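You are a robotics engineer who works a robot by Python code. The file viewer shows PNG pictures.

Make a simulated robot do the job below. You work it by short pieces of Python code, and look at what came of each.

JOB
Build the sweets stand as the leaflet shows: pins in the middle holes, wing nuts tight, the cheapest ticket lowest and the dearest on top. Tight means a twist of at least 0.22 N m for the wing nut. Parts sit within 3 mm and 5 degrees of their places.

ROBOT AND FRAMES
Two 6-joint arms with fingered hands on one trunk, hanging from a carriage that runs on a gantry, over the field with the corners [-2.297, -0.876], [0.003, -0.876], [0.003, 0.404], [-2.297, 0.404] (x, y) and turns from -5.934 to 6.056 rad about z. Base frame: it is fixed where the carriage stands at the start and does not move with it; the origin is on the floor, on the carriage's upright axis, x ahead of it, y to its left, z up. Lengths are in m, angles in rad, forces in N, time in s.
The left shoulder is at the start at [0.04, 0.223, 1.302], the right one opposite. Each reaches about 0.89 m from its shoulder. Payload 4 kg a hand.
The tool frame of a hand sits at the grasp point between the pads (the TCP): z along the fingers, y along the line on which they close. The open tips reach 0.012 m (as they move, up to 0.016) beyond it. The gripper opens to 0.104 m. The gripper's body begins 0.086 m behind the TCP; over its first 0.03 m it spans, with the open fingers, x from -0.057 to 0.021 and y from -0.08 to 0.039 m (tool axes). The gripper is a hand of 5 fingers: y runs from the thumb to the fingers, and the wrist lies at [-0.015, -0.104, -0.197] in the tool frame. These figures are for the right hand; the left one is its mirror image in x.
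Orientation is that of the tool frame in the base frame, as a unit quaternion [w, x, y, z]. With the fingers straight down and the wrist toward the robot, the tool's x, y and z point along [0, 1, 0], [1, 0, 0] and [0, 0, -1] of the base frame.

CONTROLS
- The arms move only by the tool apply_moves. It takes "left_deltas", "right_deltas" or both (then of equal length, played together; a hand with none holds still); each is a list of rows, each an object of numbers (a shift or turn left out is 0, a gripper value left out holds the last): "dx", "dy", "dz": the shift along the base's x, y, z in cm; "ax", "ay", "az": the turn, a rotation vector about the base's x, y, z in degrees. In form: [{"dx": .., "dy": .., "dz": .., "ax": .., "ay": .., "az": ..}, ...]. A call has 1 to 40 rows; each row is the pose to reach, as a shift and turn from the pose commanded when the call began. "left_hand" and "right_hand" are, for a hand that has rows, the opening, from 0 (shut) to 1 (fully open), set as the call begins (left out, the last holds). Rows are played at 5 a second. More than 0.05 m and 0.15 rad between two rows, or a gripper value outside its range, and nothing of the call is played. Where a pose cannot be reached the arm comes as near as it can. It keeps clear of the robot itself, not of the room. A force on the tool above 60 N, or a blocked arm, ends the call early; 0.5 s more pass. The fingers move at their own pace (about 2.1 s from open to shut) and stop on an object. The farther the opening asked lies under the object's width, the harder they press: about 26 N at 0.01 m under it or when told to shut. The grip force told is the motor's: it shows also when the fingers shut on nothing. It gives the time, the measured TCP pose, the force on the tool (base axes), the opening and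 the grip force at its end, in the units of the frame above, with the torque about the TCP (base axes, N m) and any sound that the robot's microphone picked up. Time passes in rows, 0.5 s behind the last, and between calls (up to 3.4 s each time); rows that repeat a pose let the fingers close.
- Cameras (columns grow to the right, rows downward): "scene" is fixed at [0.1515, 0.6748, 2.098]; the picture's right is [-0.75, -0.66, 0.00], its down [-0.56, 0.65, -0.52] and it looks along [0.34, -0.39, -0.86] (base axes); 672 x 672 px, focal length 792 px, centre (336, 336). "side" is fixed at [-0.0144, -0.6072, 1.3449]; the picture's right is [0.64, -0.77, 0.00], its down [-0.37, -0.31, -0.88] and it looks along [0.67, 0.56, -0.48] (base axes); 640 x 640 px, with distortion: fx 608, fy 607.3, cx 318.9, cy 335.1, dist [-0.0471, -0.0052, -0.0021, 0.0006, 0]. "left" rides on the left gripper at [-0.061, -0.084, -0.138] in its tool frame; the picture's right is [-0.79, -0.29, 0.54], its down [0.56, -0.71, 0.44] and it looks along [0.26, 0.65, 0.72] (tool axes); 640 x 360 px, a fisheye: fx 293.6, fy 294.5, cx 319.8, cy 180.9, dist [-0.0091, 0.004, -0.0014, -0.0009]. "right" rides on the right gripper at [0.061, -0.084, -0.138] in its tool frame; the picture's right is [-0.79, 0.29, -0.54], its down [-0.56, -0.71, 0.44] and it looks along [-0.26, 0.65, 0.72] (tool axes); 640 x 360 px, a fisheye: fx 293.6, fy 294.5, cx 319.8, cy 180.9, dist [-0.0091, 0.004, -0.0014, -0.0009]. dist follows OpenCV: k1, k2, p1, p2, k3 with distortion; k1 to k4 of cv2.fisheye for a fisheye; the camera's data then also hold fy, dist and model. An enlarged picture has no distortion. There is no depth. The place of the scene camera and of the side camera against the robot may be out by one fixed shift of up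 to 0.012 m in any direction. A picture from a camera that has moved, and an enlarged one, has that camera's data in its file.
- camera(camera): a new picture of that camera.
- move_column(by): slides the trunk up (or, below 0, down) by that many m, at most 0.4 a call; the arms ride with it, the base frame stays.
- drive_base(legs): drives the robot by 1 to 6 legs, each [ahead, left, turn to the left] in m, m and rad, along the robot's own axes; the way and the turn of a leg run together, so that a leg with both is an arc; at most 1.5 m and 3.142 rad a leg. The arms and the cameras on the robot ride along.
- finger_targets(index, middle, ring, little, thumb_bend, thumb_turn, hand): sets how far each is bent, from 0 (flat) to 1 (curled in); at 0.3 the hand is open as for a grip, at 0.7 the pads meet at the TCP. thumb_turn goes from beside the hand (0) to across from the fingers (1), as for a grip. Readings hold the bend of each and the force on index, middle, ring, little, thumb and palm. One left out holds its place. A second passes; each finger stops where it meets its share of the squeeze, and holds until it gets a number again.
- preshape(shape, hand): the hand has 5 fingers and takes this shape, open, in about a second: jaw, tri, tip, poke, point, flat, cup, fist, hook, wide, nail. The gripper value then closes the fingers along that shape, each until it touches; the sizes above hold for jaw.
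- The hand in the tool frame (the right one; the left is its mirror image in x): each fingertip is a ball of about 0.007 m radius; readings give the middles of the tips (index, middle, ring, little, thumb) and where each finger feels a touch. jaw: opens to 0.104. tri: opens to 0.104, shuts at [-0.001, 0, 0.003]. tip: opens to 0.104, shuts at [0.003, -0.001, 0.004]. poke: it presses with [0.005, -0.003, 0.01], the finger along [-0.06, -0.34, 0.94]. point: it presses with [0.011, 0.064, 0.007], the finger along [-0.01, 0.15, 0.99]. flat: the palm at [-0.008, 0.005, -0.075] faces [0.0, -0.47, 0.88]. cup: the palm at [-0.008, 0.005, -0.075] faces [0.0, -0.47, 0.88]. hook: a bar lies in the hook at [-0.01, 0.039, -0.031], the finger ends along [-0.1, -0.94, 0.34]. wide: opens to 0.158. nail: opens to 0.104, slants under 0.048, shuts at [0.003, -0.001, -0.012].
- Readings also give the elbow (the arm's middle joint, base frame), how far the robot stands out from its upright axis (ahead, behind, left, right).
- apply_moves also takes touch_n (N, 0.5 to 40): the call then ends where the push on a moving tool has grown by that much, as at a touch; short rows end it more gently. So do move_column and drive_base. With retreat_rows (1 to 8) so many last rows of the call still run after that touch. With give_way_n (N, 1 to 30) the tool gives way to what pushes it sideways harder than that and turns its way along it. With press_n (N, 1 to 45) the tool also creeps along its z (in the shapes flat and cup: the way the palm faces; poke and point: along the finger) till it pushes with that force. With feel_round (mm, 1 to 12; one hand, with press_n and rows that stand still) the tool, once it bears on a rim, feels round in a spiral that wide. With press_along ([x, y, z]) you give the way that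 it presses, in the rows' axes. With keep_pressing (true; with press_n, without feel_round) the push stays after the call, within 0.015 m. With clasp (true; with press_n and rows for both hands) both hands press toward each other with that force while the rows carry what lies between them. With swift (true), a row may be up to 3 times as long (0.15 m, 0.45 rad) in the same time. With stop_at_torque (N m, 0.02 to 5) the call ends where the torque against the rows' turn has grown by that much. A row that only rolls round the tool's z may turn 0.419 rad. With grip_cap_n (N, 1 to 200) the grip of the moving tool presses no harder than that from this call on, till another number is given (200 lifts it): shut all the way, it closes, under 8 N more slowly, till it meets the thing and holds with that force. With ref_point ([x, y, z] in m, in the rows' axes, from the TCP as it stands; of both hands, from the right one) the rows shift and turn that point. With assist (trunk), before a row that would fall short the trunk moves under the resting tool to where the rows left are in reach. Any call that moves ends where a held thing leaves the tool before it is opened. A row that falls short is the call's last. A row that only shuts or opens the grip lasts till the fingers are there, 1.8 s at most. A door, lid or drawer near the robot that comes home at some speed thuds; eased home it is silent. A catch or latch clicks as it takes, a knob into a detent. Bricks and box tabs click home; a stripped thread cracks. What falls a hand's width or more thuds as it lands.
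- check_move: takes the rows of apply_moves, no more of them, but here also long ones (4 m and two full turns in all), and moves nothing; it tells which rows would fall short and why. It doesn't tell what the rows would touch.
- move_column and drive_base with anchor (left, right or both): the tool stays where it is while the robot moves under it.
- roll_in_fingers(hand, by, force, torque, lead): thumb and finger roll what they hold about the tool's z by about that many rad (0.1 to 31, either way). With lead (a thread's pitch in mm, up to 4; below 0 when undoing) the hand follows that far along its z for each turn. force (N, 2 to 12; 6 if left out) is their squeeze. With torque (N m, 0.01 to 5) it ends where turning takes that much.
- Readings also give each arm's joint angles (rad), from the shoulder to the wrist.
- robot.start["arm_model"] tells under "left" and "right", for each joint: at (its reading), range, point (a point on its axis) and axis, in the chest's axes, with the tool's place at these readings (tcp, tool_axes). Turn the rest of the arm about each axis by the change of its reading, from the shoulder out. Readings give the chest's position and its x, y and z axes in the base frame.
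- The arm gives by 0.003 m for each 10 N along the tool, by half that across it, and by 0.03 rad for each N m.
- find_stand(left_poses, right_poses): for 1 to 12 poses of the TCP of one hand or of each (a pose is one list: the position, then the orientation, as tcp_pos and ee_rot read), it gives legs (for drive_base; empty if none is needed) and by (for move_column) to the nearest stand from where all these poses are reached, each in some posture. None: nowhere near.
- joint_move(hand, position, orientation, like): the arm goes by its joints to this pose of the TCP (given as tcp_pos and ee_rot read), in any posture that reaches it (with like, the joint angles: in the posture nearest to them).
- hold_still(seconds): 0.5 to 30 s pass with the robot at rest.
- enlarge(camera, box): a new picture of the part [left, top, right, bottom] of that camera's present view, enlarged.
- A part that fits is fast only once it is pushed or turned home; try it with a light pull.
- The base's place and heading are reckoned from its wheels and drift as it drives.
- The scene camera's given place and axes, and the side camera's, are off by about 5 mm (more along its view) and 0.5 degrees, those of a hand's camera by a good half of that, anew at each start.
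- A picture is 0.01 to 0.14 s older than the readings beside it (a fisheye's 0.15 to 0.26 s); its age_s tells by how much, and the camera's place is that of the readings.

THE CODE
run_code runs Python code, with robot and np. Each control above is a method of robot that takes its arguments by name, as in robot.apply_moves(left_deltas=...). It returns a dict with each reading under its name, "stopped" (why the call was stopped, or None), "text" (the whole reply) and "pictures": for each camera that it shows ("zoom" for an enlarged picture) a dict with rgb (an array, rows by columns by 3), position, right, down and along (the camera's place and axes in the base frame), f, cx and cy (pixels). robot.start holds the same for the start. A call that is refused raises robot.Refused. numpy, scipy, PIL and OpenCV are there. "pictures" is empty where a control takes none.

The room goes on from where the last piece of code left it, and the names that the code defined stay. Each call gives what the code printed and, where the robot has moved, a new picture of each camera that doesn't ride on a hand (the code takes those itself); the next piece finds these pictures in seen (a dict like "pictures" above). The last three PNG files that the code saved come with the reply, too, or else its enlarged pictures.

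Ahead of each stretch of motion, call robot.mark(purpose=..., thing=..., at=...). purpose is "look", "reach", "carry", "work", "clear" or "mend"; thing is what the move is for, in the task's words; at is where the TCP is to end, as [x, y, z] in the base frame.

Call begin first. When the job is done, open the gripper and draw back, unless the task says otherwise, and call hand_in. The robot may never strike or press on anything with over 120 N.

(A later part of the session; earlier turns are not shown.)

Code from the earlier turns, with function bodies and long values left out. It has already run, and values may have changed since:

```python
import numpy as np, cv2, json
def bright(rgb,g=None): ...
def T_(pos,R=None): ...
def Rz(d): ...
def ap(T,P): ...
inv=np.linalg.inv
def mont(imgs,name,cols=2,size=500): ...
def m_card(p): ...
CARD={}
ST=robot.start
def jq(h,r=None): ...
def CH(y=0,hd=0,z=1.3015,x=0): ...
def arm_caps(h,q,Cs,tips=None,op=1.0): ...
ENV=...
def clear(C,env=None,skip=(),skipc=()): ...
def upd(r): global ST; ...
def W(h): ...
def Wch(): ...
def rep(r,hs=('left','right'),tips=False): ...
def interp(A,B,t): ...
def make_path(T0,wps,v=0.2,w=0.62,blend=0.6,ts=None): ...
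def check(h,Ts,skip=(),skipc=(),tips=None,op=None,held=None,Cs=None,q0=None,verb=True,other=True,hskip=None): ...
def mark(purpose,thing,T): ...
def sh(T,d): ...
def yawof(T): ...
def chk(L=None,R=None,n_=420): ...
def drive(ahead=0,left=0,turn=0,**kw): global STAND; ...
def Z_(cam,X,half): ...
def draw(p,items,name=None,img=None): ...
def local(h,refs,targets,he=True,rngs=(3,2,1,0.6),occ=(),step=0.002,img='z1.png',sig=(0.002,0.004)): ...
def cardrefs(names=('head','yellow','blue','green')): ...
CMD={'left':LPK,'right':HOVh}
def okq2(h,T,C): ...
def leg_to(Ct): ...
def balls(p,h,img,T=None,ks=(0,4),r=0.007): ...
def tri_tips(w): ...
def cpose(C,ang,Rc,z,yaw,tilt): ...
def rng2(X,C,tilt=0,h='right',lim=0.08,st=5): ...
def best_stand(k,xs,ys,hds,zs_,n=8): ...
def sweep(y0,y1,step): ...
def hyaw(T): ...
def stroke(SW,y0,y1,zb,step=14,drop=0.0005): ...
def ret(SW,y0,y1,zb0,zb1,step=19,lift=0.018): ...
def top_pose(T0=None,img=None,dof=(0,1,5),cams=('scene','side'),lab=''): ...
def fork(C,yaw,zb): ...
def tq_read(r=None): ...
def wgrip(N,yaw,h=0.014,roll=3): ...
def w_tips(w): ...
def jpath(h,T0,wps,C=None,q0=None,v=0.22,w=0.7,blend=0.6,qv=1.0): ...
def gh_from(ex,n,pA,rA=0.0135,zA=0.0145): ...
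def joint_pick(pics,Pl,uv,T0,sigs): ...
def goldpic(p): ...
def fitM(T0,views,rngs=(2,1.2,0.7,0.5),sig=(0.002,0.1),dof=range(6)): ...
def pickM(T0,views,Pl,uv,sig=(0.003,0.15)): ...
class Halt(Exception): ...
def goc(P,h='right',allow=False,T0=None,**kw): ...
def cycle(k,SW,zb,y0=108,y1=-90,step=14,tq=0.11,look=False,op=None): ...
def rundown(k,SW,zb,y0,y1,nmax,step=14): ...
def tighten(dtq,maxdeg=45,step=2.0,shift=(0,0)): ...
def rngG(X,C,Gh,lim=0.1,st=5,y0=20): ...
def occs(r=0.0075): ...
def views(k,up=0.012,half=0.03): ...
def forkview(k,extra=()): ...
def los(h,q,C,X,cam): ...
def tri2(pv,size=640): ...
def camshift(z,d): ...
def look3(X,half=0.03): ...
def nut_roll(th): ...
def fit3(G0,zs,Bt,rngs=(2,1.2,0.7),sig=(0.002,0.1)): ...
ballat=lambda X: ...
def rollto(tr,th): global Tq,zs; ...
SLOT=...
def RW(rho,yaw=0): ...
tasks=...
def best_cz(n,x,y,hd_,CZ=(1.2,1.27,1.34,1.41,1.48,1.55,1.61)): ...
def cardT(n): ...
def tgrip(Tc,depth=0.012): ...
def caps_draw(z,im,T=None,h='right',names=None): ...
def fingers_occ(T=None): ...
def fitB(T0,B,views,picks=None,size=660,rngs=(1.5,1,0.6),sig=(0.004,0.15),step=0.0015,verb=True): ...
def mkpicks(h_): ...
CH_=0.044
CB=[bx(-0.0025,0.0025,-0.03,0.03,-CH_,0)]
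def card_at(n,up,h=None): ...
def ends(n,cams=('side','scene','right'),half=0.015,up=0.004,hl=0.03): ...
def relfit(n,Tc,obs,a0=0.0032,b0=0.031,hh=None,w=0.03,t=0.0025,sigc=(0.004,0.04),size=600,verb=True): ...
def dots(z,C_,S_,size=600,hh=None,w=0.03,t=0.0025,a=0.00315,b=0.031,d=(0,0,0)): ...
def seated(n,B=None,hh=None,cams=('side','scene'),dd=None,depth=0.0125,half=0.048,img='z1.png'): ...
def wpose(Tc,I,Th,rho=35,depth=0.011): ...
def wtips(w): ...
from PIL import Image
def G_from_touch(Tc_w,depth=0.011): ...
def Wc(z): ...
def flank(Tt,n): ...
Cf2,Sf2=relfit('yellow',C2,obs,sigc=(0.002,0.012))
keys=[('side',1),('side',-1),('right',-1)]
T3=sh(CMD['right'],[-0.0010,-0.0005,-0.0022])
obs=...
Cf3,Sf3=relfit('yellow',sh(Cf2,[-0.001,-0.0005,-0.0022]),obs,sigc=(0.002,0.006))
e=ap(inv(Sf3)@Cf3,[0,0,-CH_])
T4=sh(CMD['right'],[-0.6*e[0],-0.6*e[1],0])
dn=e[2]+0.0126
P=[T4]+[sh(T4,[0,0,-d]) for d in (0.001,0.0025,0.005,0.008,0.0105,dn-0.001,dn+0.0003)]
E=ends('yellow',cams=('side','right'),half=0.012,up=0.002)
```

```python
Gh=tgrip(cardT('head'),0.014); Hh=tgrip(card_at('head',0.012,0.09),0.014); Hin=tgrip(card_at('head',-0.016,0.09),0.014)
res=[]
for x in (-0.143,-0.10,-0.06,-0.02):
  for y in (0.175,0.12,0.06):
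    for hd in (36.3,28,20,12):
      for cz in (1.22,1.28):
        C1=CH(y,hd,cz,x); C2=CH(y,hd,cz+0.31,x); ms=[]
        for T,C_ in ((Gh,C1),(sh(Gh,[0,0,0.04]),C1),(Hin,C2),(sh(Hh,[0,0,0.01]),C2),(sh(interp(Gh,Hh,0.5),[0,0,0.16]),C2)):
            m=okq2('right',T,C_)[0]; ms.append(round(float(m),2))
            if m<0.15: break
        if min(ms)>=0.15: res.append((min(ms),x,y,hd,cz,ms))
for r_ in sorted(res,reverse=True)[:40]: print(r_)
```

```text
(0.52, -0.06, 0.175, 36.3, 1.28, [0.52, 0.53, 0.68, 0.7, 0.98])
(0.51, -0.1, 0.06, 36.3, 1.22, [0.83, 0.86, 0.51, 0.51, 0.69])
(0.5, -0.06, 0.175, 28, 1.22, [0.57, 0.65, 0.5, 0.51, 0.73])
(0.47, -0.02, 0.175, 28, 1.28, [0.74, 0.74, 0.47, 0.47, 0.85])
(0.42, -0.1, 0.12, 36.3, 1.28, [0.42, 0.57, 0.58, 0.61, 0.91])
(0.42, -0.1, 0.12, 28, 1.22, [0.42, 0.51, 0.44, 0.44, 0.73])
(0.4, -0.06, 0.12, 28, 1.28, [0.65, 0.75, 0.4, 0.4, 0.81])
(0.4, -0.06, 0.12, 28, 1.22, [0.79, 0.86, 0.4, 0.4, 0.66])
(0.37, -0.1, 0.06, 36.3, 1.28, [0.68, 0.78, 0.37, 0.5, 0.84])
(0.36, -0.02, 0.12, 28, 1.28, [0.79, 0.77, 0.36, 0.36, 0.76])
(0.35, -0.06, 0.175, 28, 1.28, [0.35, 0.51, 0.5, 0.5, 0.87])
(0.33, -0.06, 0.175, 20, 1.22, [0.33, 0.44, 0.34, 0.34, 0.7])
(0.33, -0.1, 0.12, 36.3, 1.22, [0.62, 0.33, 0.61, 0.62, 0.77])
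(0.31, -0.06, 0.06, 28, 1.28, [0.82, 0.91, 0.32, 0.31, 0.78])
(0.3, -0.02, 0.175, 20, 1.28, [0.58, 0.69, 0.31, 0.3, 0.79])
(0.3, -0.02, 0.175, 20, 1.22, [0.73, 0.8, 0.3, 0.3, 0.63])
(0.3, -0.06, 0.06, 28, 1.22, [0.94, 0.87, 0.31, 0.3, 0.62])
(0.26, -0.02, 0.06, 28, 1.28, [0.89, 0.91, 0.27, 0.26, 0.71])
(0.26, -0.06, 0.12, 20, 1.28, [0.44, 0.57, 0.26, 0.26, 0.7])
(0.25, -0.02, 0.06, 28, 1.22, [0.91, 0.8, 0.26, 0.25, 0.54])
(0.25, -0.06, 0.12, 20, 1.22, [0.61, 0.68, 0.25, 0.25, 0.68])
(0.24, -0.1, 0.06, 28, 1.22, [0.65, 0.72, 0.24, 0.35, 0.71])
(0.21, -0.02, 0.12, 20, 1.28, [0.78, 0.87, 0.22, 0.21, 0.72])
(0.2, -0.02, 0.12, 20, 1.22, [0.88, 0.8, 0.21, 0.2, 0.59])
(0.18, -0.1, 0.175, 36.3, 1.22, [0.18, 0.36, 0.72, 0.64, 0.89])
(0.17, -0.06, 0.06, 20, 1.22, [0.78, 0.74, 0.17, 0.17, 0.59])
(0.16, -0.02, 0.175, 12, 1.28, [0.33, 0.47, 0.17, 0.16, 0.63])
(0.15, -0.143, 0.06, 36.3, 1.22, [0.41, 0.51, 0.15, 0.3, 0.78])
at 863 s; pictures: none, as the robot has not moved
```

```python
ENV['yellow']=(CB,card_at('yellow',-0.0126))
T0=CMD['right']; T0r=sh(T0,[0,0,0.0003])
Pa=[T0r,T0r,sh(T0r,[-0.001,0,0]),sh(T0r,[-0.008,0,0.001]),sh(T0r,[-0.019,0,0.003]),sh(T0r,[-0.030,0,0.006]),sh(T0r,[-0.036,0,0.008])]
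check('right',Pa,tips=wtips(0.075),skip=('yellow',)); qa=check('right',Pa[-1:],op=1.0)
Cn=Wch(); Ct=CH(0.175,yawof(Cn),1.275,-0.06); dvec=Ct[:3,3]-Cn[:3,3]; print(dvec)
Hh0=sh(Gh,[0,0,0.045]); Hpre=sh(Hh0,-dvec); m,qp=okq2('right',Hpre,Cn); print(m,qp,Hpre[:3,3])
for via in ([0.485,0.02,1.0],[0.48,0.0,1.02],[0.47,0.02,1.01]):
    try:
        Pb=jpath('right',Pa[-1],[T_(via,Rz(12)@T0[:3,:3]),(Hpre,qp)],q0=qa,v=0.22,w=0.7)
        check('right',Pb,tips=tri_tips(0.06) if True else None,q0=qa); chk(R=Pa+Pb); print(np.round([p[:3,3] for p in Pb],3).tolist())
    except AssertionError as e_: print('fail',e_)
for s_ in np.linspace(0,1,3):
    C_=sh(Cn,[dvec[0]*s_,dvec[1]*s_,0]); print(clear(arm_caps('right',qp,C_,tri_tips(0.03),1)),clear(arm_caps('left',jq('left'),C_,ST['left_fingertips'],1)))
print(clear(arm_caps('right',qp,Ct,tri_tips(0.03),1)),clear(arm_caps('left',jq('left'),Ct,ST['left_fingertips'],1)))
```

```text
right 7 rows; margin 0.33 maxdq 0.05 clear (0.0046, 'white', 't0', 0) self (0.3349, 'upper', 'upper', 6) held (9,) q [ 0.25 -0.07  1.32 -0.86 -1.63  2.53]
  right 1 rows; margin 0.33 maxdq 0.16 clear (0.0366, 'yellow', 't4', 0) self (0.3349, 'upper', 'upper', 0) held (9,) q [ 0.25 -0.07  1.32 -0.86 -1.63  2.53]
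[ 0.0802 -0.0059 -0.1784]
0.47618302919964184 [-0.4984  1.5363  1.0095  1.8189 -0.4762  0.0081] [ 0.6343 -0.3172  1.1101]
  right 23 rows; margin 0.34 maxdq 0.19 clear (0.026, 'yellow', 't4', 2) self (0.3356, 'upper', 'upper', 0) held (9,) q [-0.48  1.53  1.01  1.8  -0.48  0.01]
  check_move: every row is in reach
[[0.484, 0.15, 0.979], [0.485, 0.129, 0.977], [0.487, 0.094, 0.978], [0.488, 0.056, 0.982], [0.488, 0.029, 0.983], [0.488, 0.011, 0.976], [0.489, -0.002, 0.96], [0.489, -0.016, 0.941], [0.488, -0.033, 0.925], [0.486, -0.053, 0.911], [0.484, -0.076, 0.9], [0.482, -0.103, 0.894], [0.483, -0.133, 0.894], [0.487, -0.166, 0.901], [0.497, -0.198, 0.917], [0.512, -0.228, 0.939], [0.531, -0.253, 0.966], [0.553, -0.274, 0.996], [0.576, -0.29, 1.028], [0.599, -0.303, 1.06], [0.618, -0.311, 1.086], [0.629, -0.316, 1.103], [0.634, -0.317, 1.11]]
  right 23 rows; margin 0.34 maxdq 0.19 clear (0.0258, 'yellow', 't4', 2) self (0.3356, 'upper', 'upper', 0) held (9,) q [-0.49  1.53  1.01  1.8  -0.48  0.01]
  check_move: every row is in reach
[[0.484, 0.15, 0.979], [0.485, 0.127, 0.979], [0.486, 0.091, 0.981], [0.486, 0.047, 0.991], [0.485, 0.017, 0.999], [0.484, -0.001, 0.999], [0.484, -0.012, 0.988], [0.485, -0.023, 0.969], [0.485, -0.036, 0.952], [0.484, -0.052, 0.936], [0.482, -0.071, 0.923], [0.48, -0.094, 0.913], [0.48, -0.121, 0.908], [0.483, -0.151, 0.911], [0.491, -0.183, 0.921], [0.505, -0.213, 0.94], [0.525, -0.241, 0.965], [0.547, -0.264, 0.994], [0.572, -0.283, 1.026], [0.597, -0.299, 1.058], [0.617, -0.309, 1.085], [0.629, -0.315, 1.103], [0.634, -0.317, 1.11]]
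  right 23 rows; margin 0.34 maxdq 0.19 clear (0.0274, 'yellow', 't4', 0) self (0.3356, 'upper', 'upper', 0) held (9,) q [-0.49  1.53  1.01  1.8  -0.48  0.01]
  check_move: every row is in reach
[[0.484, 0.15, 0.979], [0.483, 0.127, 0.979], [0.482, 0.091, 0.981], [0.479, 0.053, 0.989], [0.476, 0.028, 0.991], [0.475, 0.013, 0.985], [0.476, 0.001, 0.968], [0.476, -0.011, 0.949], [0.476, -0.027, 0.931], [0.475, -0.045, 0.916], [0.473, -0.067, 0.904], [0.472, -0.094, 0.896], [0.473, -0.124, 0.894], [0.478, -0.158, 0.9], [0.489, -0.191, 0.915], [0.505, -0.222, 0.937], [0.526, -0.248, 0.964], [0.549, -0.27, 0.994], [0.573, -0.287, 1.026], [0.598, -0.301, 1.059], [0.617, -0.31, 1.086], [0.629, -0.315, 1.103], [0.634, -0.317, 1.11]]
(0.2095, 'head', 't0') (0.2271, 'shelving', 'f3')
(0.2029, 'head', 't0') (0.2301, 'shelving', 'f3')
(0.203, 'head', 't4') (0.233, 'shelving', 'f3')
(0.0293, 'head', 't0') (0.2335, 'shelving', 'f3')
at 863 s; pictures: scene, side
```

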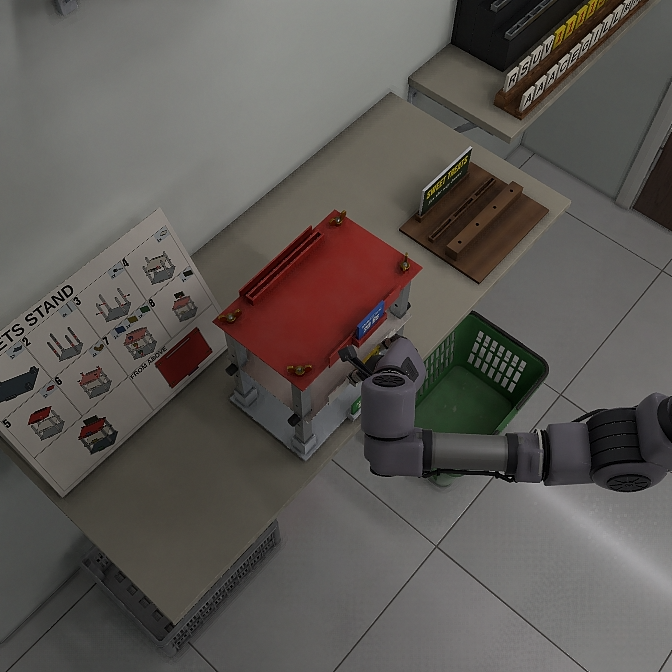

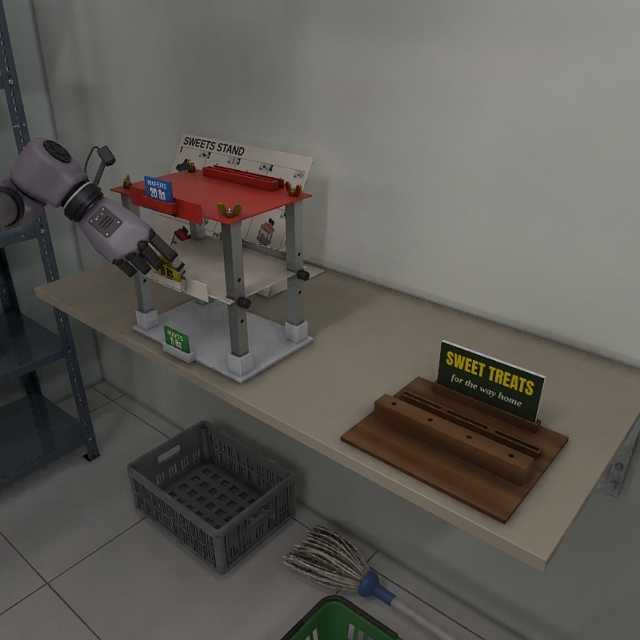

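```python
for (x,y,hd,cz) in [(-0.1,0.06,36.3,1.26),(-0.06,0.12,28,1.28),(-0.02,0.12,28,1.28),(-0.06,0.06,36.3,1.28),(-0.06,0.09,32,1.28),(-0.03,0.12,34,1.30),(-0.06,0.06,32,1.30)]:
    Ct=CH(y,hd,cz,x); Hpre=Cn@inv(Ct)@Hh0; m,qp=okq2('right',Hpre,Cn); C2=sh(Ct,[0,0,0.30])
    m2,q2=okq2('right',Hin,C2); m1,q1=okq2('right',Gh,Ct)
    print((x,y,hd,cz),'pre',np.round(Hpre[:3,3],3),round(m,2),np.round(qp,2),'| pick',round(m1,2),'| place',round(m2,2),np.round(q2,2))
    P=make_path(Pa[-1],[T_([0.485,0.01,1.0],Rz(20)@T0[:3,:3]),Hpre],v=0.22,w=0.6)
    check('right',P,tips=tri_tips(0.06),q0=qa)
```

```text
(-0.1, 0.06, 36.3, 1.26) pre [ 0.673 -0.205  1.125] 0.84 [ 0.06  1.22  1.19  1.01 -0.87  0.36] | pick 0.73 | place 0.48 [ 0.79  0.1   0.83 -0.29 -1.08  0.64]
  IK fails at row 12 of 19 [ 0.6055 -0.1278  1.0802] [-0.5513  1.368   1.6427  0.4219 -0.7642  1.8502]
(-0.06, 0.12, 28, 1.28) pre [ 0.689 -0.149  1.105] 0.76 [ 0.31  1.04  1.11  0.89 -0.97  0.12] | pick 0.65 | place 0.4 [ 0.68  0.    0.98 -0.31 -1.09  0.54]
  right 20 rows; margin 0.34 maxdq 0.30 clear (0.028, 'yellow', 't4', 0) self (0.3356, 'upper', 'upper', 0) held (9,) q [ 0.31  1.04  1.11  0.89 -0.97  0.12]
(-0.02, 0.12, 28, 1.28) pre [ 0.65  -0.154  1.105] 0.76 [-0.13  1.28  1.37  1.05 -0.76  0.43] | pick 0.79 | place 0.36 [ 0.55 -0.04  1.2  -0.34 -1.18  0.52]
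  IK fails at row 14 of 20 [ 0.6071 -0.1118  1.0781] [-0.6158  1.4388  1.616   0.4492 -0.5933  1.692 ]
Traceback (most recent call last):
  File "code413", line 4, in <module>
    print((x,y,hd,cz),'pre',np.round(Hpre[:3,3],3),round(m,2),np.round(qp,2),'| pick',round(m1,2),'| place',round(m2,2),np.round(q2,2))
                                                              ~~~~~~~~^^^^^^
TypeError: unsupported operand type(s) for *: 'NoneType' and 'float'
at 863 s; pictures: none, as the robot has not moved
```

```python
Ct=CH(0.12,28,1.28,-0.06); Hpre=Cn@inv(Ct)@Hh0
Pb=make_path(Pa[-1],[T_([0.485,0.01,1.0],Rz(20)@T0[:3,:3]),Hpre],v=0.2,w=0.52)
qp=check('right',Pb,tips=tri_tips(0.06),q0=qa); assert chk(R=Pa+Pb)
mark('clear','yellow ticket (10 Rs)',Pa[-1])
r=goc(Pa,right_hand=0.70)
mark('reach','header SWEET TREATS',Hh0)
r=upd(robot.preshape(shape='tri',hand='right')); rep(r,['right'])
r=goc(Pb,tips=True,right_hand=0.3)
Tys=seated('yellow',cams=('side','scene'))
print(leg_to(Ct))
```

```text
right 23 rows; margin 0.34 maxdq 0.25 clear (0.0279, 'yellow', 't4', 0) self (0.3355, 'upper', 'upper', 0) held (9,) q [ 0.31  1.04  1.11  0.89 -0.97  0.12]
  check_move: every row is in reach
t 865.6 stopped: None
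  right [0.4848 0.1575 0.9805] F [0.4, 0.0, 0.7] M [0.02, -0.03, 0.01] w 0.073 grip 0.0 tip ff [0.0, 0.0, 0.0, 0.0, 0.0, 0.0]
   right joints allow a turn about the tool's z of: [0.524, -2.269]
t 866.5 stopped: None
  right [0.4846 0.1576 0.9805] F [0.8, -0.6, -0.2] M [-0.03, -0.01, 0.02] w 0.0926 grip 0.0 tri ff [0.1, 0.0, 0.1, 0.0, 0.1, 0.0]
t 871.6 stopped: None
  right [ 0.6909 -0.1487  1.1073] F [-0.6, -0.5, -0.8] M [-0.04, 0.0, -0.01] w 0.0312 grip 0.1 tri ff [0.1, 0.1, 0.0, 0.0, 0.0, 0.1]
   tips [[0.0082, 0.0225, 0.0038], [-0.0104, 0.0236, 0.0044], [-0.0259, -0.007, -0.0544], [-0.0423, -0.0103, -0.0618], [-0.0002, -0.0238, 0.0033]] bend [0.58, 0.58, 0.95, 0.96, 0.58, 1.0]
   right joints allow a turn about the tool's z of: [1.571, -0.524]
  yellow bottom middle in slot frame [  0.9   0.3 -11.6] lean -3.6 roll 0.1 yaw -0.0
(0.03569242117405261, -0.09434484727747565, -8.076151978611676)
at 872 s; pictures: scene, side, z1.png
```

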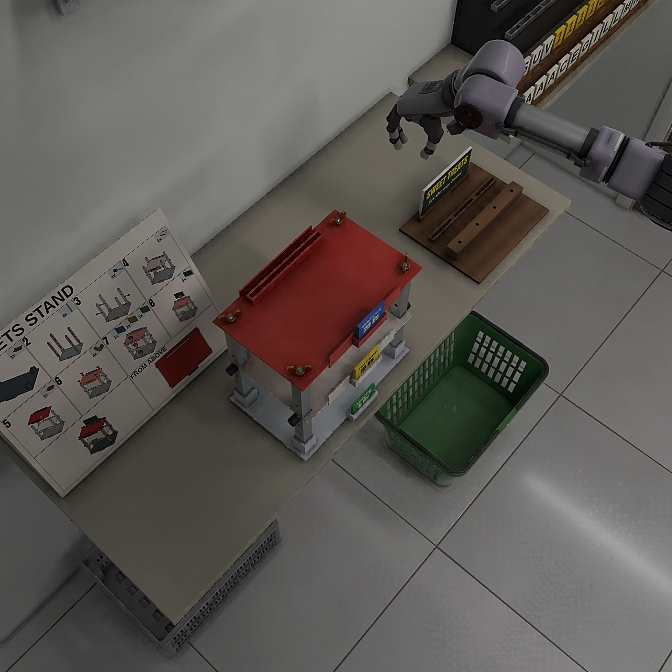

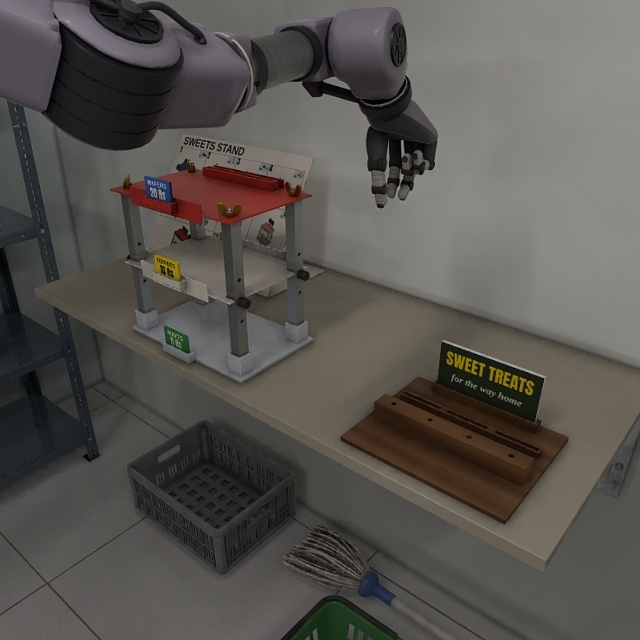

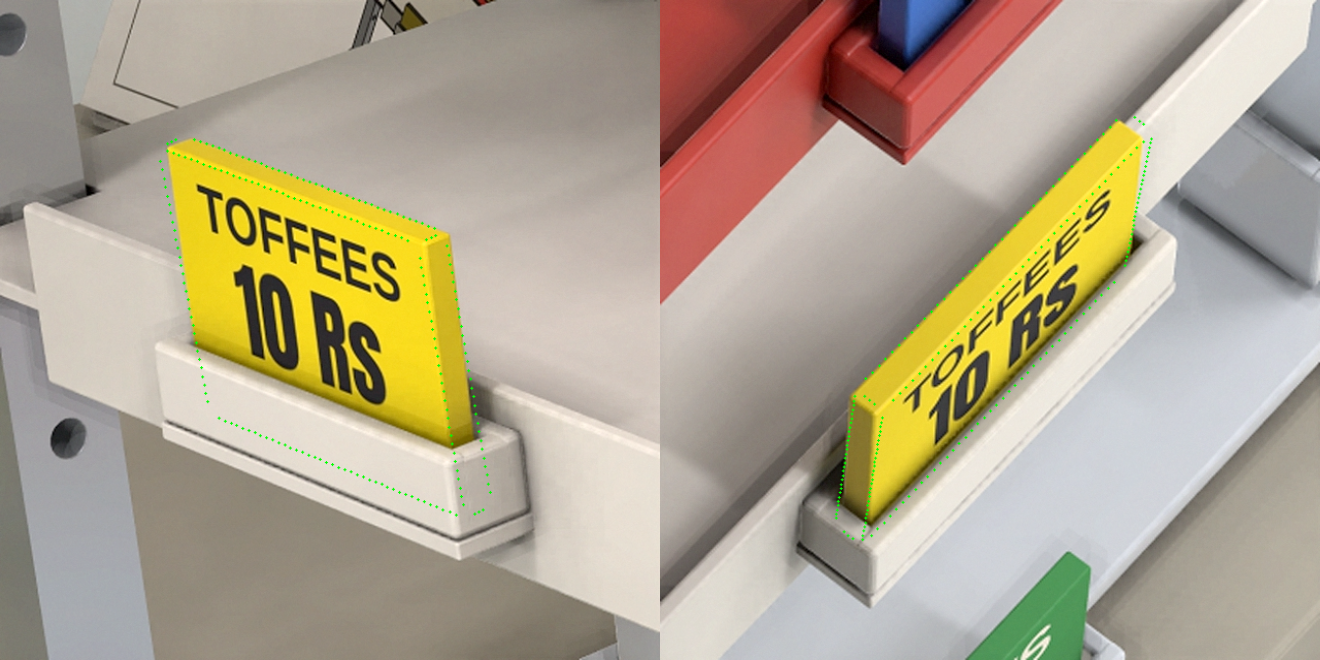

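```python
leg=leg_to(Ct)
Cs_=[interp(Wch(),sh(Ct,[0,0,Wch()[2,3]-Ct[2,3]]),s_) for s_ in (0,0.5,1)]+[Ct]
for C_ in Cs_: print(clear(arm_caps('right',jq('right'),C_,ST['right_fingertips'],1)),clear(arm_caps('left',jq('left'),C_,ST['left_fingertips'],1)))
r=drive(*leg); print(Wch()[:3,3],W('right')[:3,3])
dz=Hh0[2,3]-W('right')[2,3]
r=upd(robot.move_column(by=float(dz))); rep(r,['right']); CMD['right']=W('right'); print(CMD['right'],Hh0)
```

```text
(0.1492, 'nutP+-', 'f0') (0.227, 'shelving', 'f3')
(0.1986, 'head', 't1') (0.2672, 'shelving', 'f3')
(0.1994, 'head', 't4') (0.3098, 'shelving', 'f3')
(0.0305, 'head', 't4') (0.3098, 'shelving', 'f3')
t 873.0 stopped: None
  left [0.1429 0.5684 1.036 ] F [0.2, 0.2, -0.2] M [-0.01, 0.02, 0.01] w 0.0306 grip 0.0 tri ff [0.0, 0.0, 0.0, 0.0, 0.1, 0.1]
  right [ 0.7157 -0.3236  1.1064] F [-0.5, -0.4, 0.5] M [0.02, 0.0, 0.01] w 0.0312 grip 0.1 tri ff [0.0, 0.0, 0.0, 0.0, 0.0, 0.0]
  odo [-0.0645, 0.1172, 0.488] chest [-0.0633, 0.1151, 1.4535] yaw 28.29
[-0.0608  0.1192  1.4524] [ 0.7157 -0.3236  1.1064]
t 875.8 stopped: None
  right [ 0.7166 -0.323   0.9314] F [-0.8, -0.5, 0.1] M [-0.02, -0.03, 0.01] w 0.0312 grip 0.1 tri ff [0.1, 0.0, 0.0, 0.0, 0.0, 0.0]
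[[-0.0019  0.9999  0.0161  0.7166]
 [ 1.      0.0018  0.0055 -0.323 ]
 [ 0.0055  0.0161 -0.9999  0.9314]
 [ 0.      0.      0.      1.    ]] [[ 0.0002  0.9999  0.015   0.7146]
 [ 1.     -0.0002 -0.     -0.3231]
 [ 0.      0.015  -0.9999  0.9317]
 [ 0.      0.      0.      1.    ]]
at 876 s; pictures: scene, side
```

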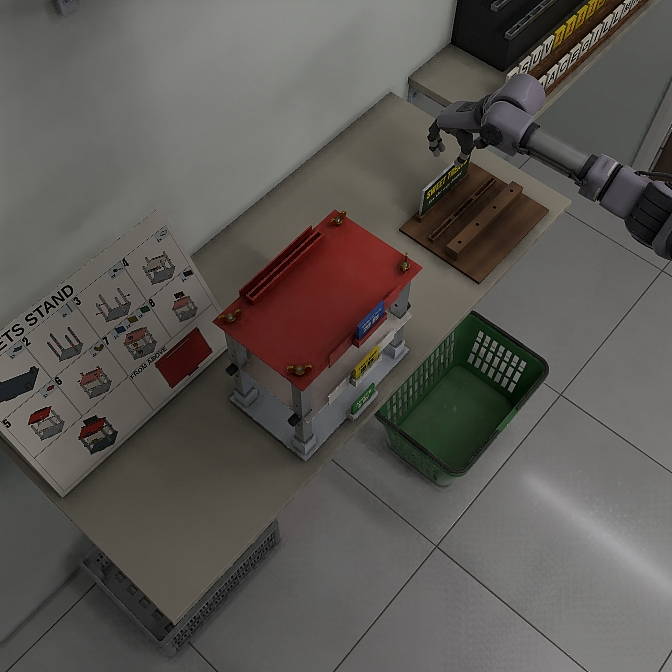

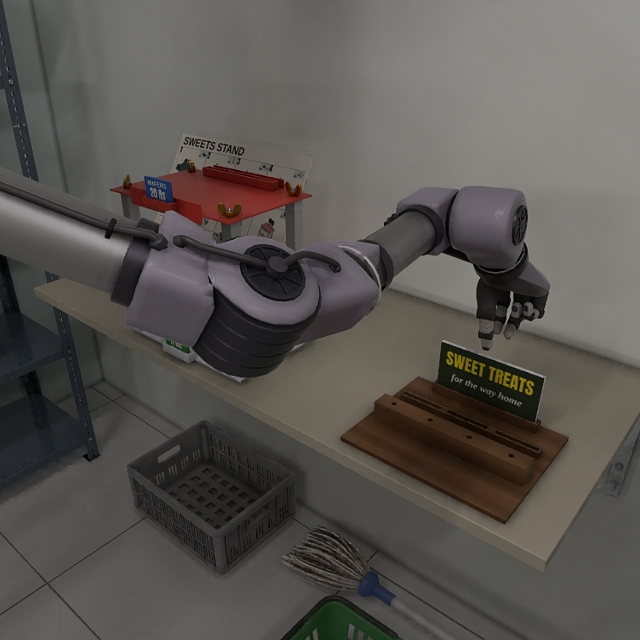

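```python
Thd=cardT('head'); HB=m_card(CARD['head'])[0]
c=robot.camera(camera='right')['pictures']['right']; Image.fromarray(bright(c['rgb'])).resize((1280,720)).save('z2.png')
zs=[Z_(c,ap(Thd,[0,0,-0.01]),0.10) for c in('right','scene','side')]
mont([balls(z,'right',draw(z,[(HB,Thd)]),ks=(0,1,4)) for z in zs],'z3.png',3,600)
```

```text
at 876 s; pictures: z2.png, z3.png
```

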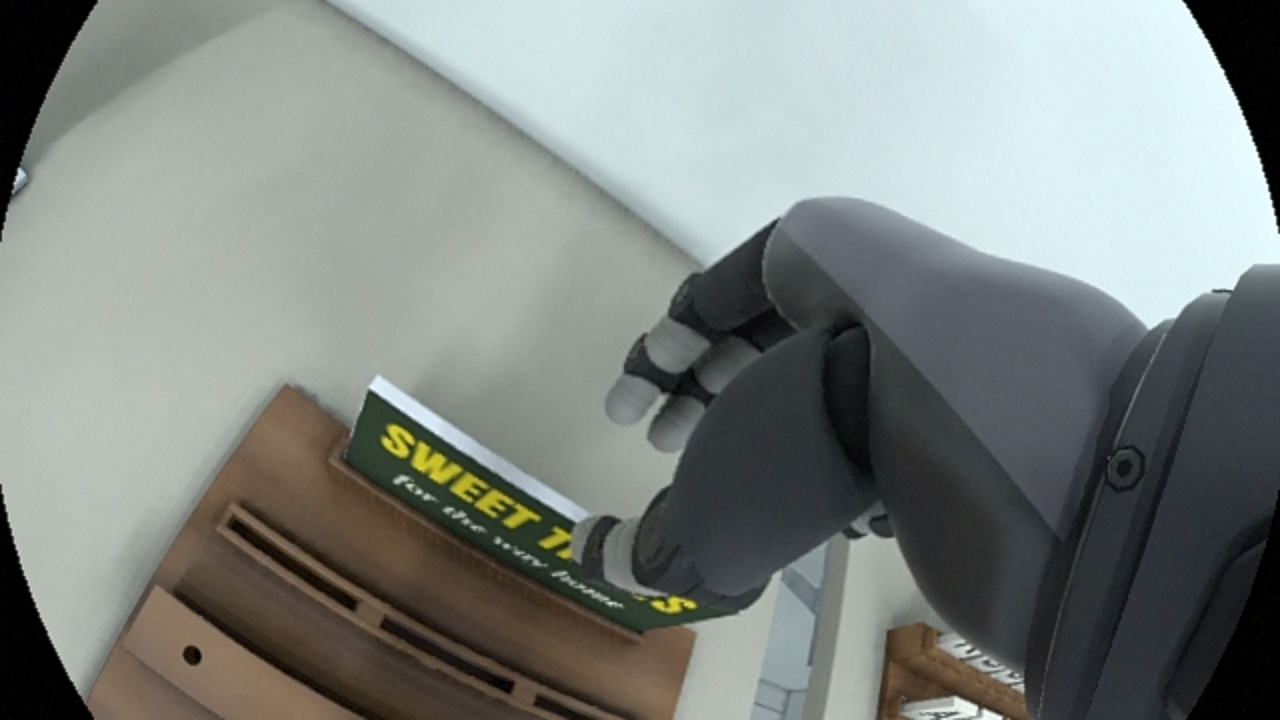

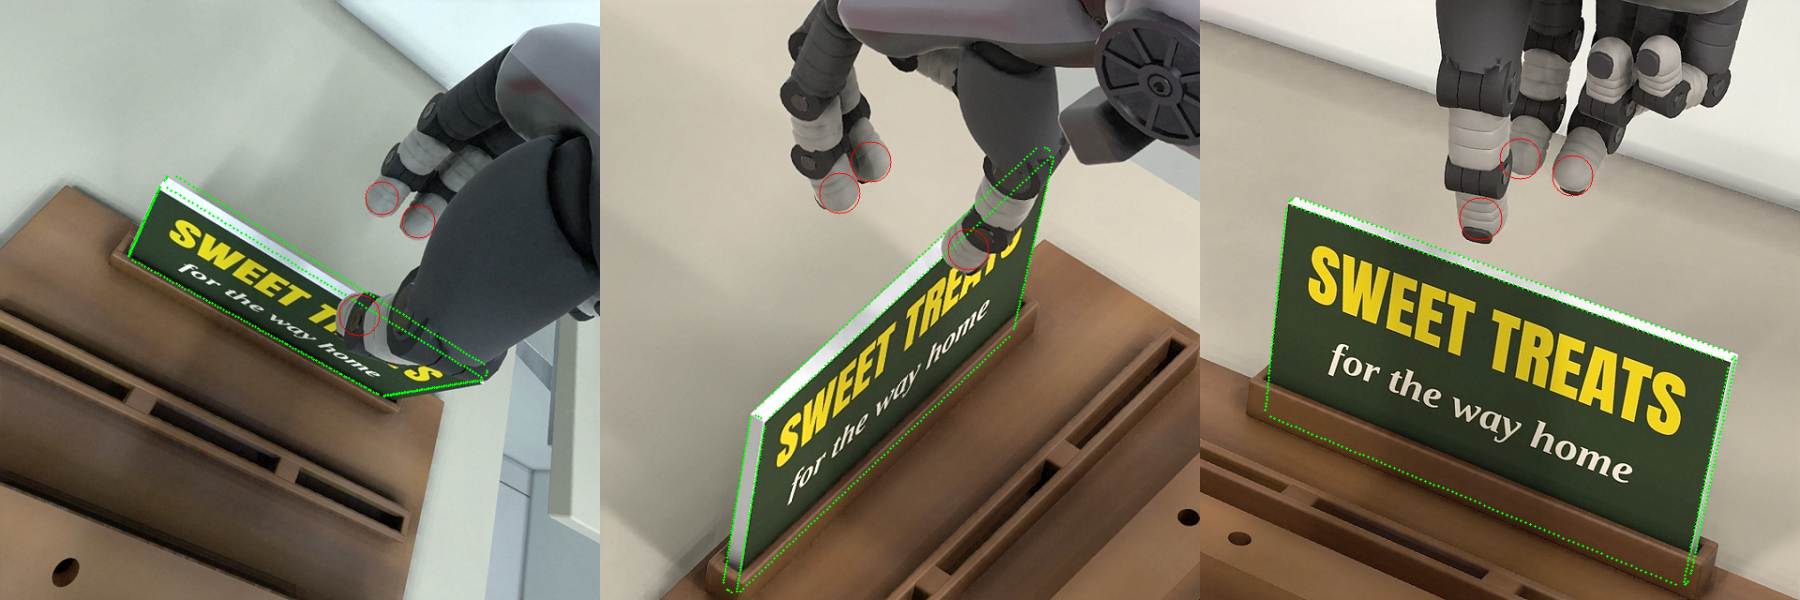

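```python
D=local('right',cardrefs(('head',)),[(ap(Thd,[0,0.03,-0.02]),0.08),(ap(Thd,[0,-0.05,-0.03]),0.05)],occ=fingers_occ(),img=None); print(ap(D,Thd[:3,3])-Thd[:3,3])
z=Z_('right',Thd[:3,3],0.05); Thw=CMD['right']@inv(Wc(z))@D@Thd; print(Thw[:3,3]-Thd[:3,3])
Thw=interp(Thd,Thw,0.5); Gh=tgrip(Thw,0.015)
P=make_path(CMD['right'],[sh(Gh,[0,0,0.018]),Gh],v=0.055,w=0.3,blend=0.4)
check('right',P,tips=tri_tips(0.019),skip=('head',)); assert chk(R=P)
mark('reach','header SWEET TREATS',Gh)
r=goc(P,tips=True,right_hand=0.18)
zs=[Z_(c,ap(Thd,[0,0,-0.01]),0.035) for c in('right','scene','side')]
mont([balls(z,'right',draw(z,[(HB,Thd)]),ks=(0,1,4)) for z in zs],'z3.png',3,600)
print(np.round(ap(inv(Thd)@W('right'),np.array(ST['right_fingertips'])[[0,1,4]])*1000,1))
```

```text
locate right d mm [ 0.7  -0.62  2.81] deg [ 0.04 -0.03  0.2 ] n 136 med 0.02
[-0.001   0.0002 -0.0028]
[ 0.0007  0.0001 -0.0028]
  right 7 rows; margin 0.64 maxdq 0.02 clear (0.0541, 'rack', 't0', 6) self (0.336, 'upper', 'upper', 0) held (9,) q [ 0.35  0.95  0.99  0.85 -0.9   0.04]
  check_move: every row is in reach
t 877.6 stopped: None
  right [ 0.7139 -0.3224  0.8839] F [-0.3, 0.6, 0.1] M [0.03, -0.01, -0.01] w 0.0184 grip 0.1 tri ff [0.0, 0.0, 0.1, 0.1, 0.0, 0.0]
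   tips [[0.0067, 0.0158, 0.0042], [-0.0102, 0.0174, 0.003], [-0.0259, -0.007, -0.0544], [-0.0423, -0.0103, -0.0618], [-0.0003, -0.019, 0.0032]] bend [0.63, 0.63, 0.95, 0.96, 0.63, 1.0]
   right joints allow a turn about the tool's z of: [1.396, -0.349]
[[ 15.    8.5 -17.4]
 [ 16.7  -8.4 -16.4]
 [-19.7   1.3 -16.5]]
at 878 s; pictures: scene, side, z3.png
```

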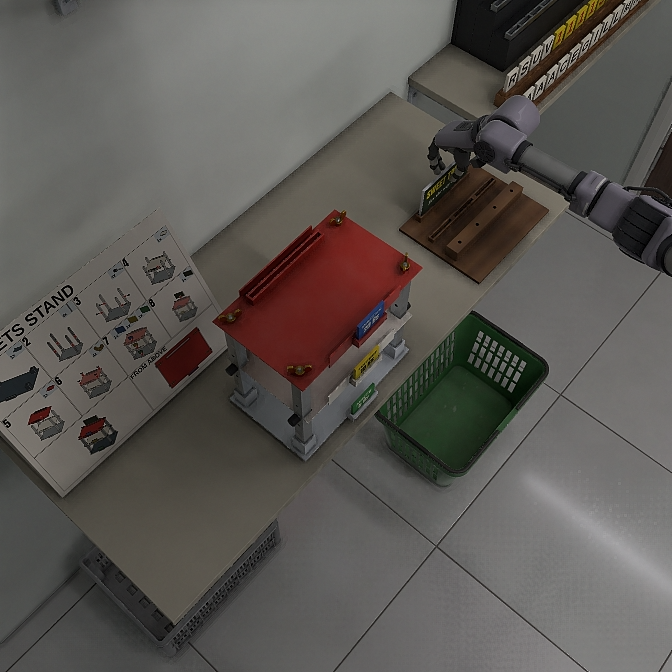

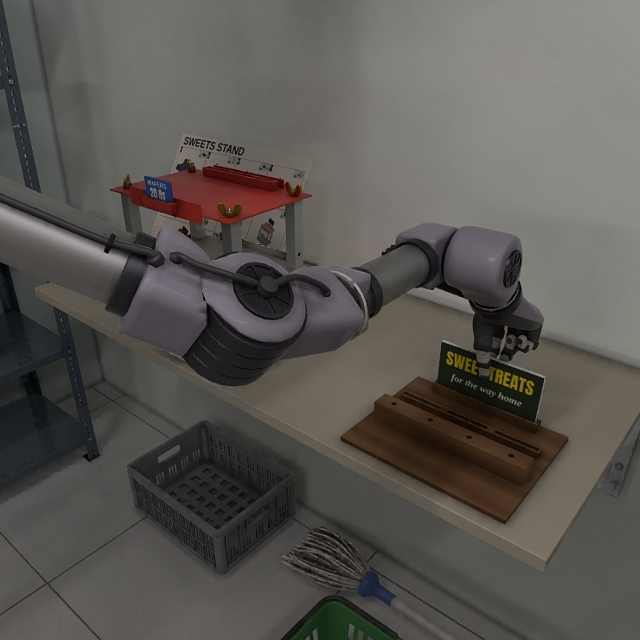

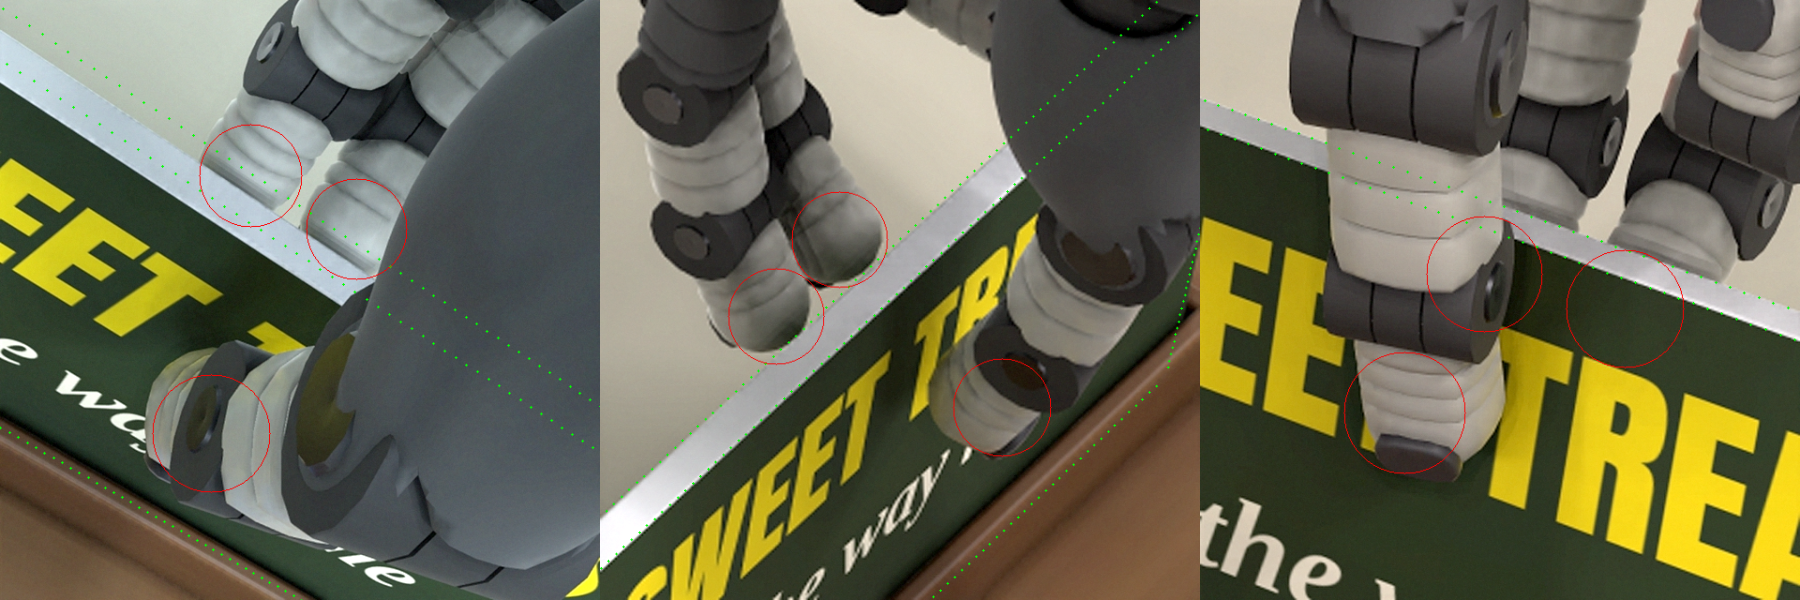

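```python
r=goc([CMD['right']]*3,tips=True,right_hand=0.0,grip_cap_n=12)
ENV_h=ENV.pop('head',None)
zs=[Z_(c,ap(Thd,[0,0,-0.04]),0.10) for c in('right','scene','side')]
mont([draw(z,[(HB,Thd)]) for z in zs],'z3.png',3,600)
G=inv(CMD['right'])@Thd; print(np.round(G,4))
T0=CMD['right']
for lift in (0.30,0.32):
    C=sh(Wch(),[0,0,lift]); T1=sh(T0,[0,0,lift]); Hv=card_at('head',0.010,0.09)@inv(G)
    P=make_path(T1,[sh(Hv,[0,-0.12,0.022]),sh(Hv,[0,-0.02,0.014]),Hv],v=0.18,w=0.5,blend=0.6)
    check('right',P,held=(HB,G),Cs=C); check('right',P[:-4],held=(HB,G),Cs=C); print(lift,np.round([p[:3,3] for p in P],3).tolist())
```

```text
t 879.1 stopped: None
  right [ 0.7142 -0.3224  0.8843] F [0.2, 0.0, 0.0] M [0.01, -0.01, -0.02] w 0.0006 grip 12.5 tri ff [7.0, 4.6, 0.1, 0.0, 11.6, 0.1]
   tips [[0.0052, 0.0065, 0.0036], [-0.0097, 0.0067, 0.0039], [-0.0258, -0.0068, -0.06], [-0.0421, -0.0104, -0.0656], [-0.0008, -0.0091, 0.0037]] bend [0.7, 0.7, 0.98, 0.99, 0.69, 1.0]
   right_touch: [[0.0055, 0.002, 0.0045], [-0.0108, 0.0019, 0.0033], -, -, [-0.0012, -0.0037, 0.0031]] | right joints allow a turn about the tool's z of: [1.396, -0.349]
[[ 0.0023  1.     -0.0009 -0.0011]
 [ 1.     -0.0023  0.0002 -0.0003]
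 [ 0.0002 -0.0009 -1.     -0.0129]
 [ 0.      0.      0.      1.    ]]
  right 17 rows; margin 0.40 maxdq 0.09 clear (0.076, 'red', 't4', 16) self (0.336, 'upper', 'upper', 0) held (0.01, 'red', 16) q [ 0.69  0.    1.04 -0.31 -1.16  0.52]
  right 13 rows; margin 0.56 maxdq 0.09 clear (0.0923, 'nutP+-', 't1', 12) self (0.336, 'upper', 'upper', 0) held (0.0249, 'nutP+-', 12) q [ 0.59  0.16  1.27 -0.13 -1.27  0.43]
0.3 [[0.715, -0.316, 1.184], [0.714, -0.299, 1.185], [0.712, -0.271, 1.186], [0.71, -0.236, 1.187], [0.709, -0.201, 1.188], [0.707, -0.166, 1.189], [0.705, -0.131, 1.19], [0.703, -0.096, 1.191], [0.701, -0.061, 1.192], [0.7, -0.026, 1.193], [0.698, 0.01, 1.194], [0.697, 0.045, 1.193], [0.696, 0.08, 1.192], [0.696, 0.114, 1.187], [0.696, 0.14, 1.181], [0.696, 0.156, 1.176], [0.696, 0.162, 1.173]]
  right 17 rows; margin 0.40 maxdq 0.09 clear (0.076, 'red', 't4', 16) self (0.336, 'upper', 'upper', 0) held (0.01, 'red', 16) q [ 0.68  0.    0.99 -0.32 -1.1   0.54]
  right 13 rows; margin 0.55 maxdq 0.09 clear (0.0925, 'nutP+-', 't1', 12) self (0.336, 'upper', 'upper', 0) held (0.025, 'nutP+-', 12) q [ 0.57  0.15  1.23 -0.14 -1.22  0.44]
0.32 [[0.715, -0.316, 1.204], [0.714, -0.299, 1.204], [0.712, -0.271, 1.203], [0.71, -0.236, 1.202], [0.709, -0.201, 1.201], [0.707, -0.166, 1.2], [0.705, -0.131, 1.199], [0.703, -0.096, 1.198], [0.701, -0.061, 1.198], [0.7, -0.026, 1.197], [0.698, 0.01, 1.196], [0.697, 0.045, 1.194], [0.696, 0.08, 1.192], [0.696, 0.114, 1.187], [0.696, 0.14, 1.181], [0.696, 0.156, 1.176], [0.696, 0.162, 1.173]]
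at 879 s; pictures: scene, side, z3.png
```

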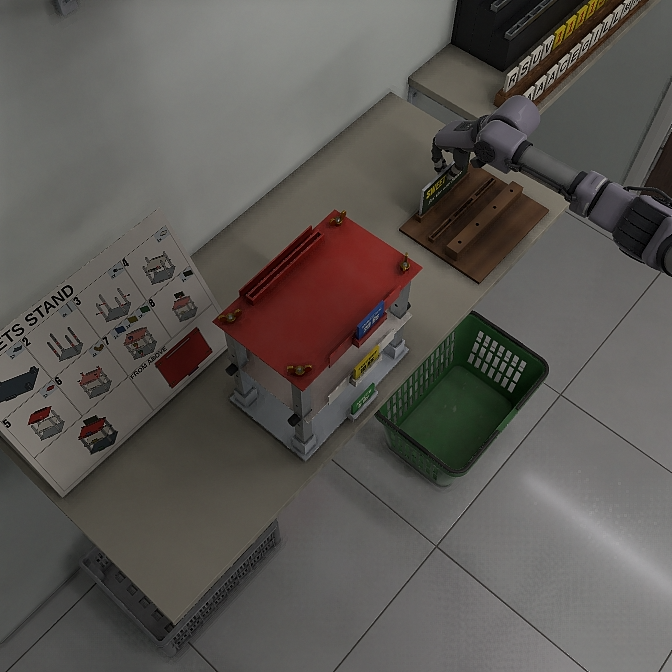

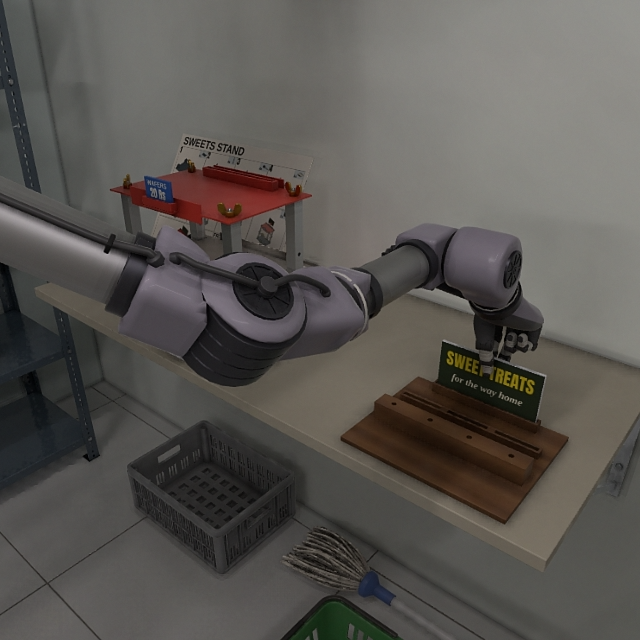

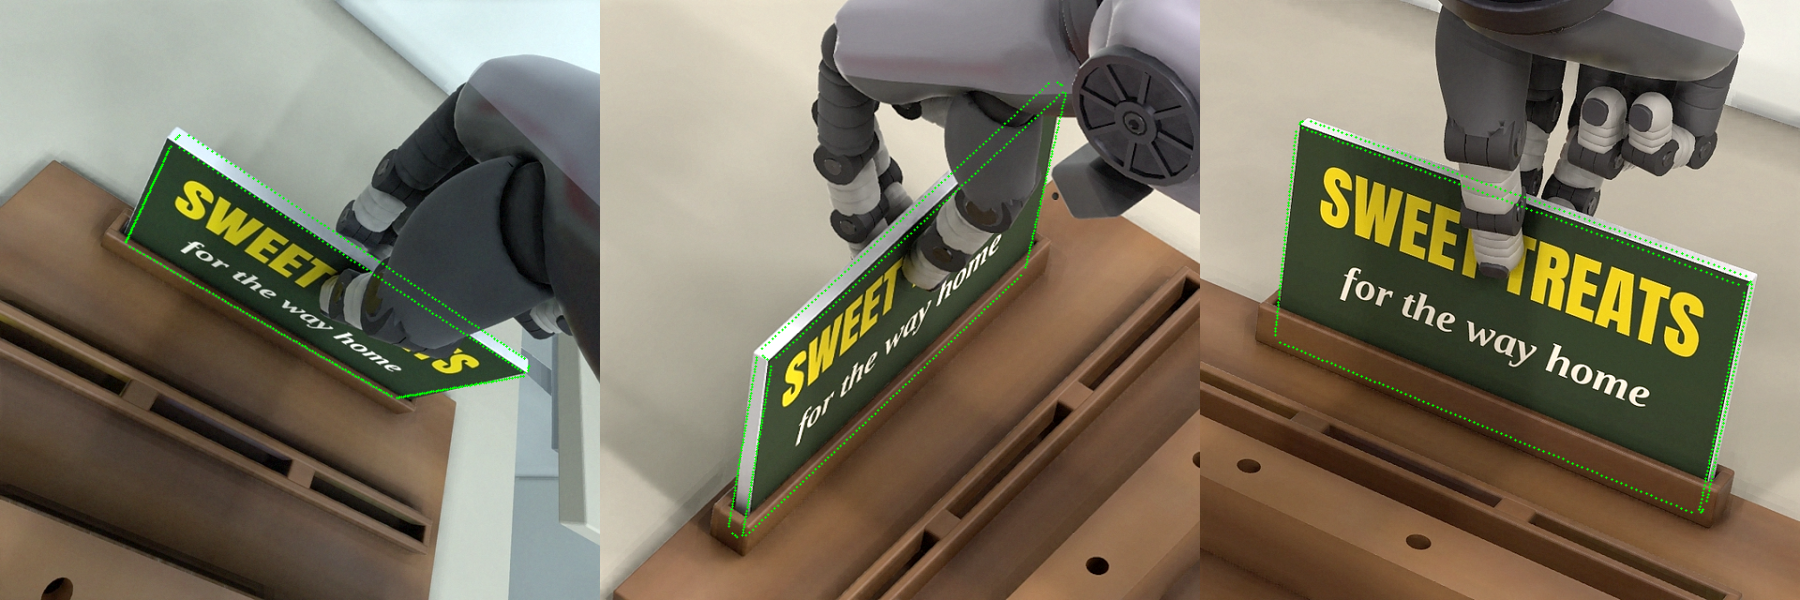

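```python
mark('carry','header SWEET TREATS to the back slot',Hv)
r=upd(robot.move_column(by=0.31)); rep(r,['right'],True); CMD['right']=W('right'); print(Wch()[:3,3])
Tc=W('right')@G
zs=[Z_(c,ap(Tc,[0,0,-0.045]),0.10) for c in('right','scene','side')]
mont([draw(z,[(HB,Tc)]) for z in zs if z is not None],'z3.png',3,660)
```

```text
t 883.5 stopped: None
  right [ 0.7135 -0.323   1.1922] F [-0.8, -0.6, -0.9] M [-0.01, 0.0, 0.02] w 0.001 grip 12.2 tri ff [6.9, 4.9, 0.0, 0.1, 11.9, 0.0]
   tips [[0.0052, 0.0065, 0.0036], [-0.0097, 0.0067, 0.0039], [-0.027, -0.0042, -0.0668], [-0.0428, -0.0072, -0.0712], [0.0, -0.0088, 0.0034]] bend [0.7, 0.7, 1.0, 1.0, 0.69, 1.0]
   right_touch: [[0.0057, 0.0018, 0.0039], [-0.0104, 0.002, 0.0023], -, -, [-0.0005, -0.0039, 0.0032]]
[-0.061   0.1182  1.5865]
at 884 s; pictures: scene, side, z3.png
```

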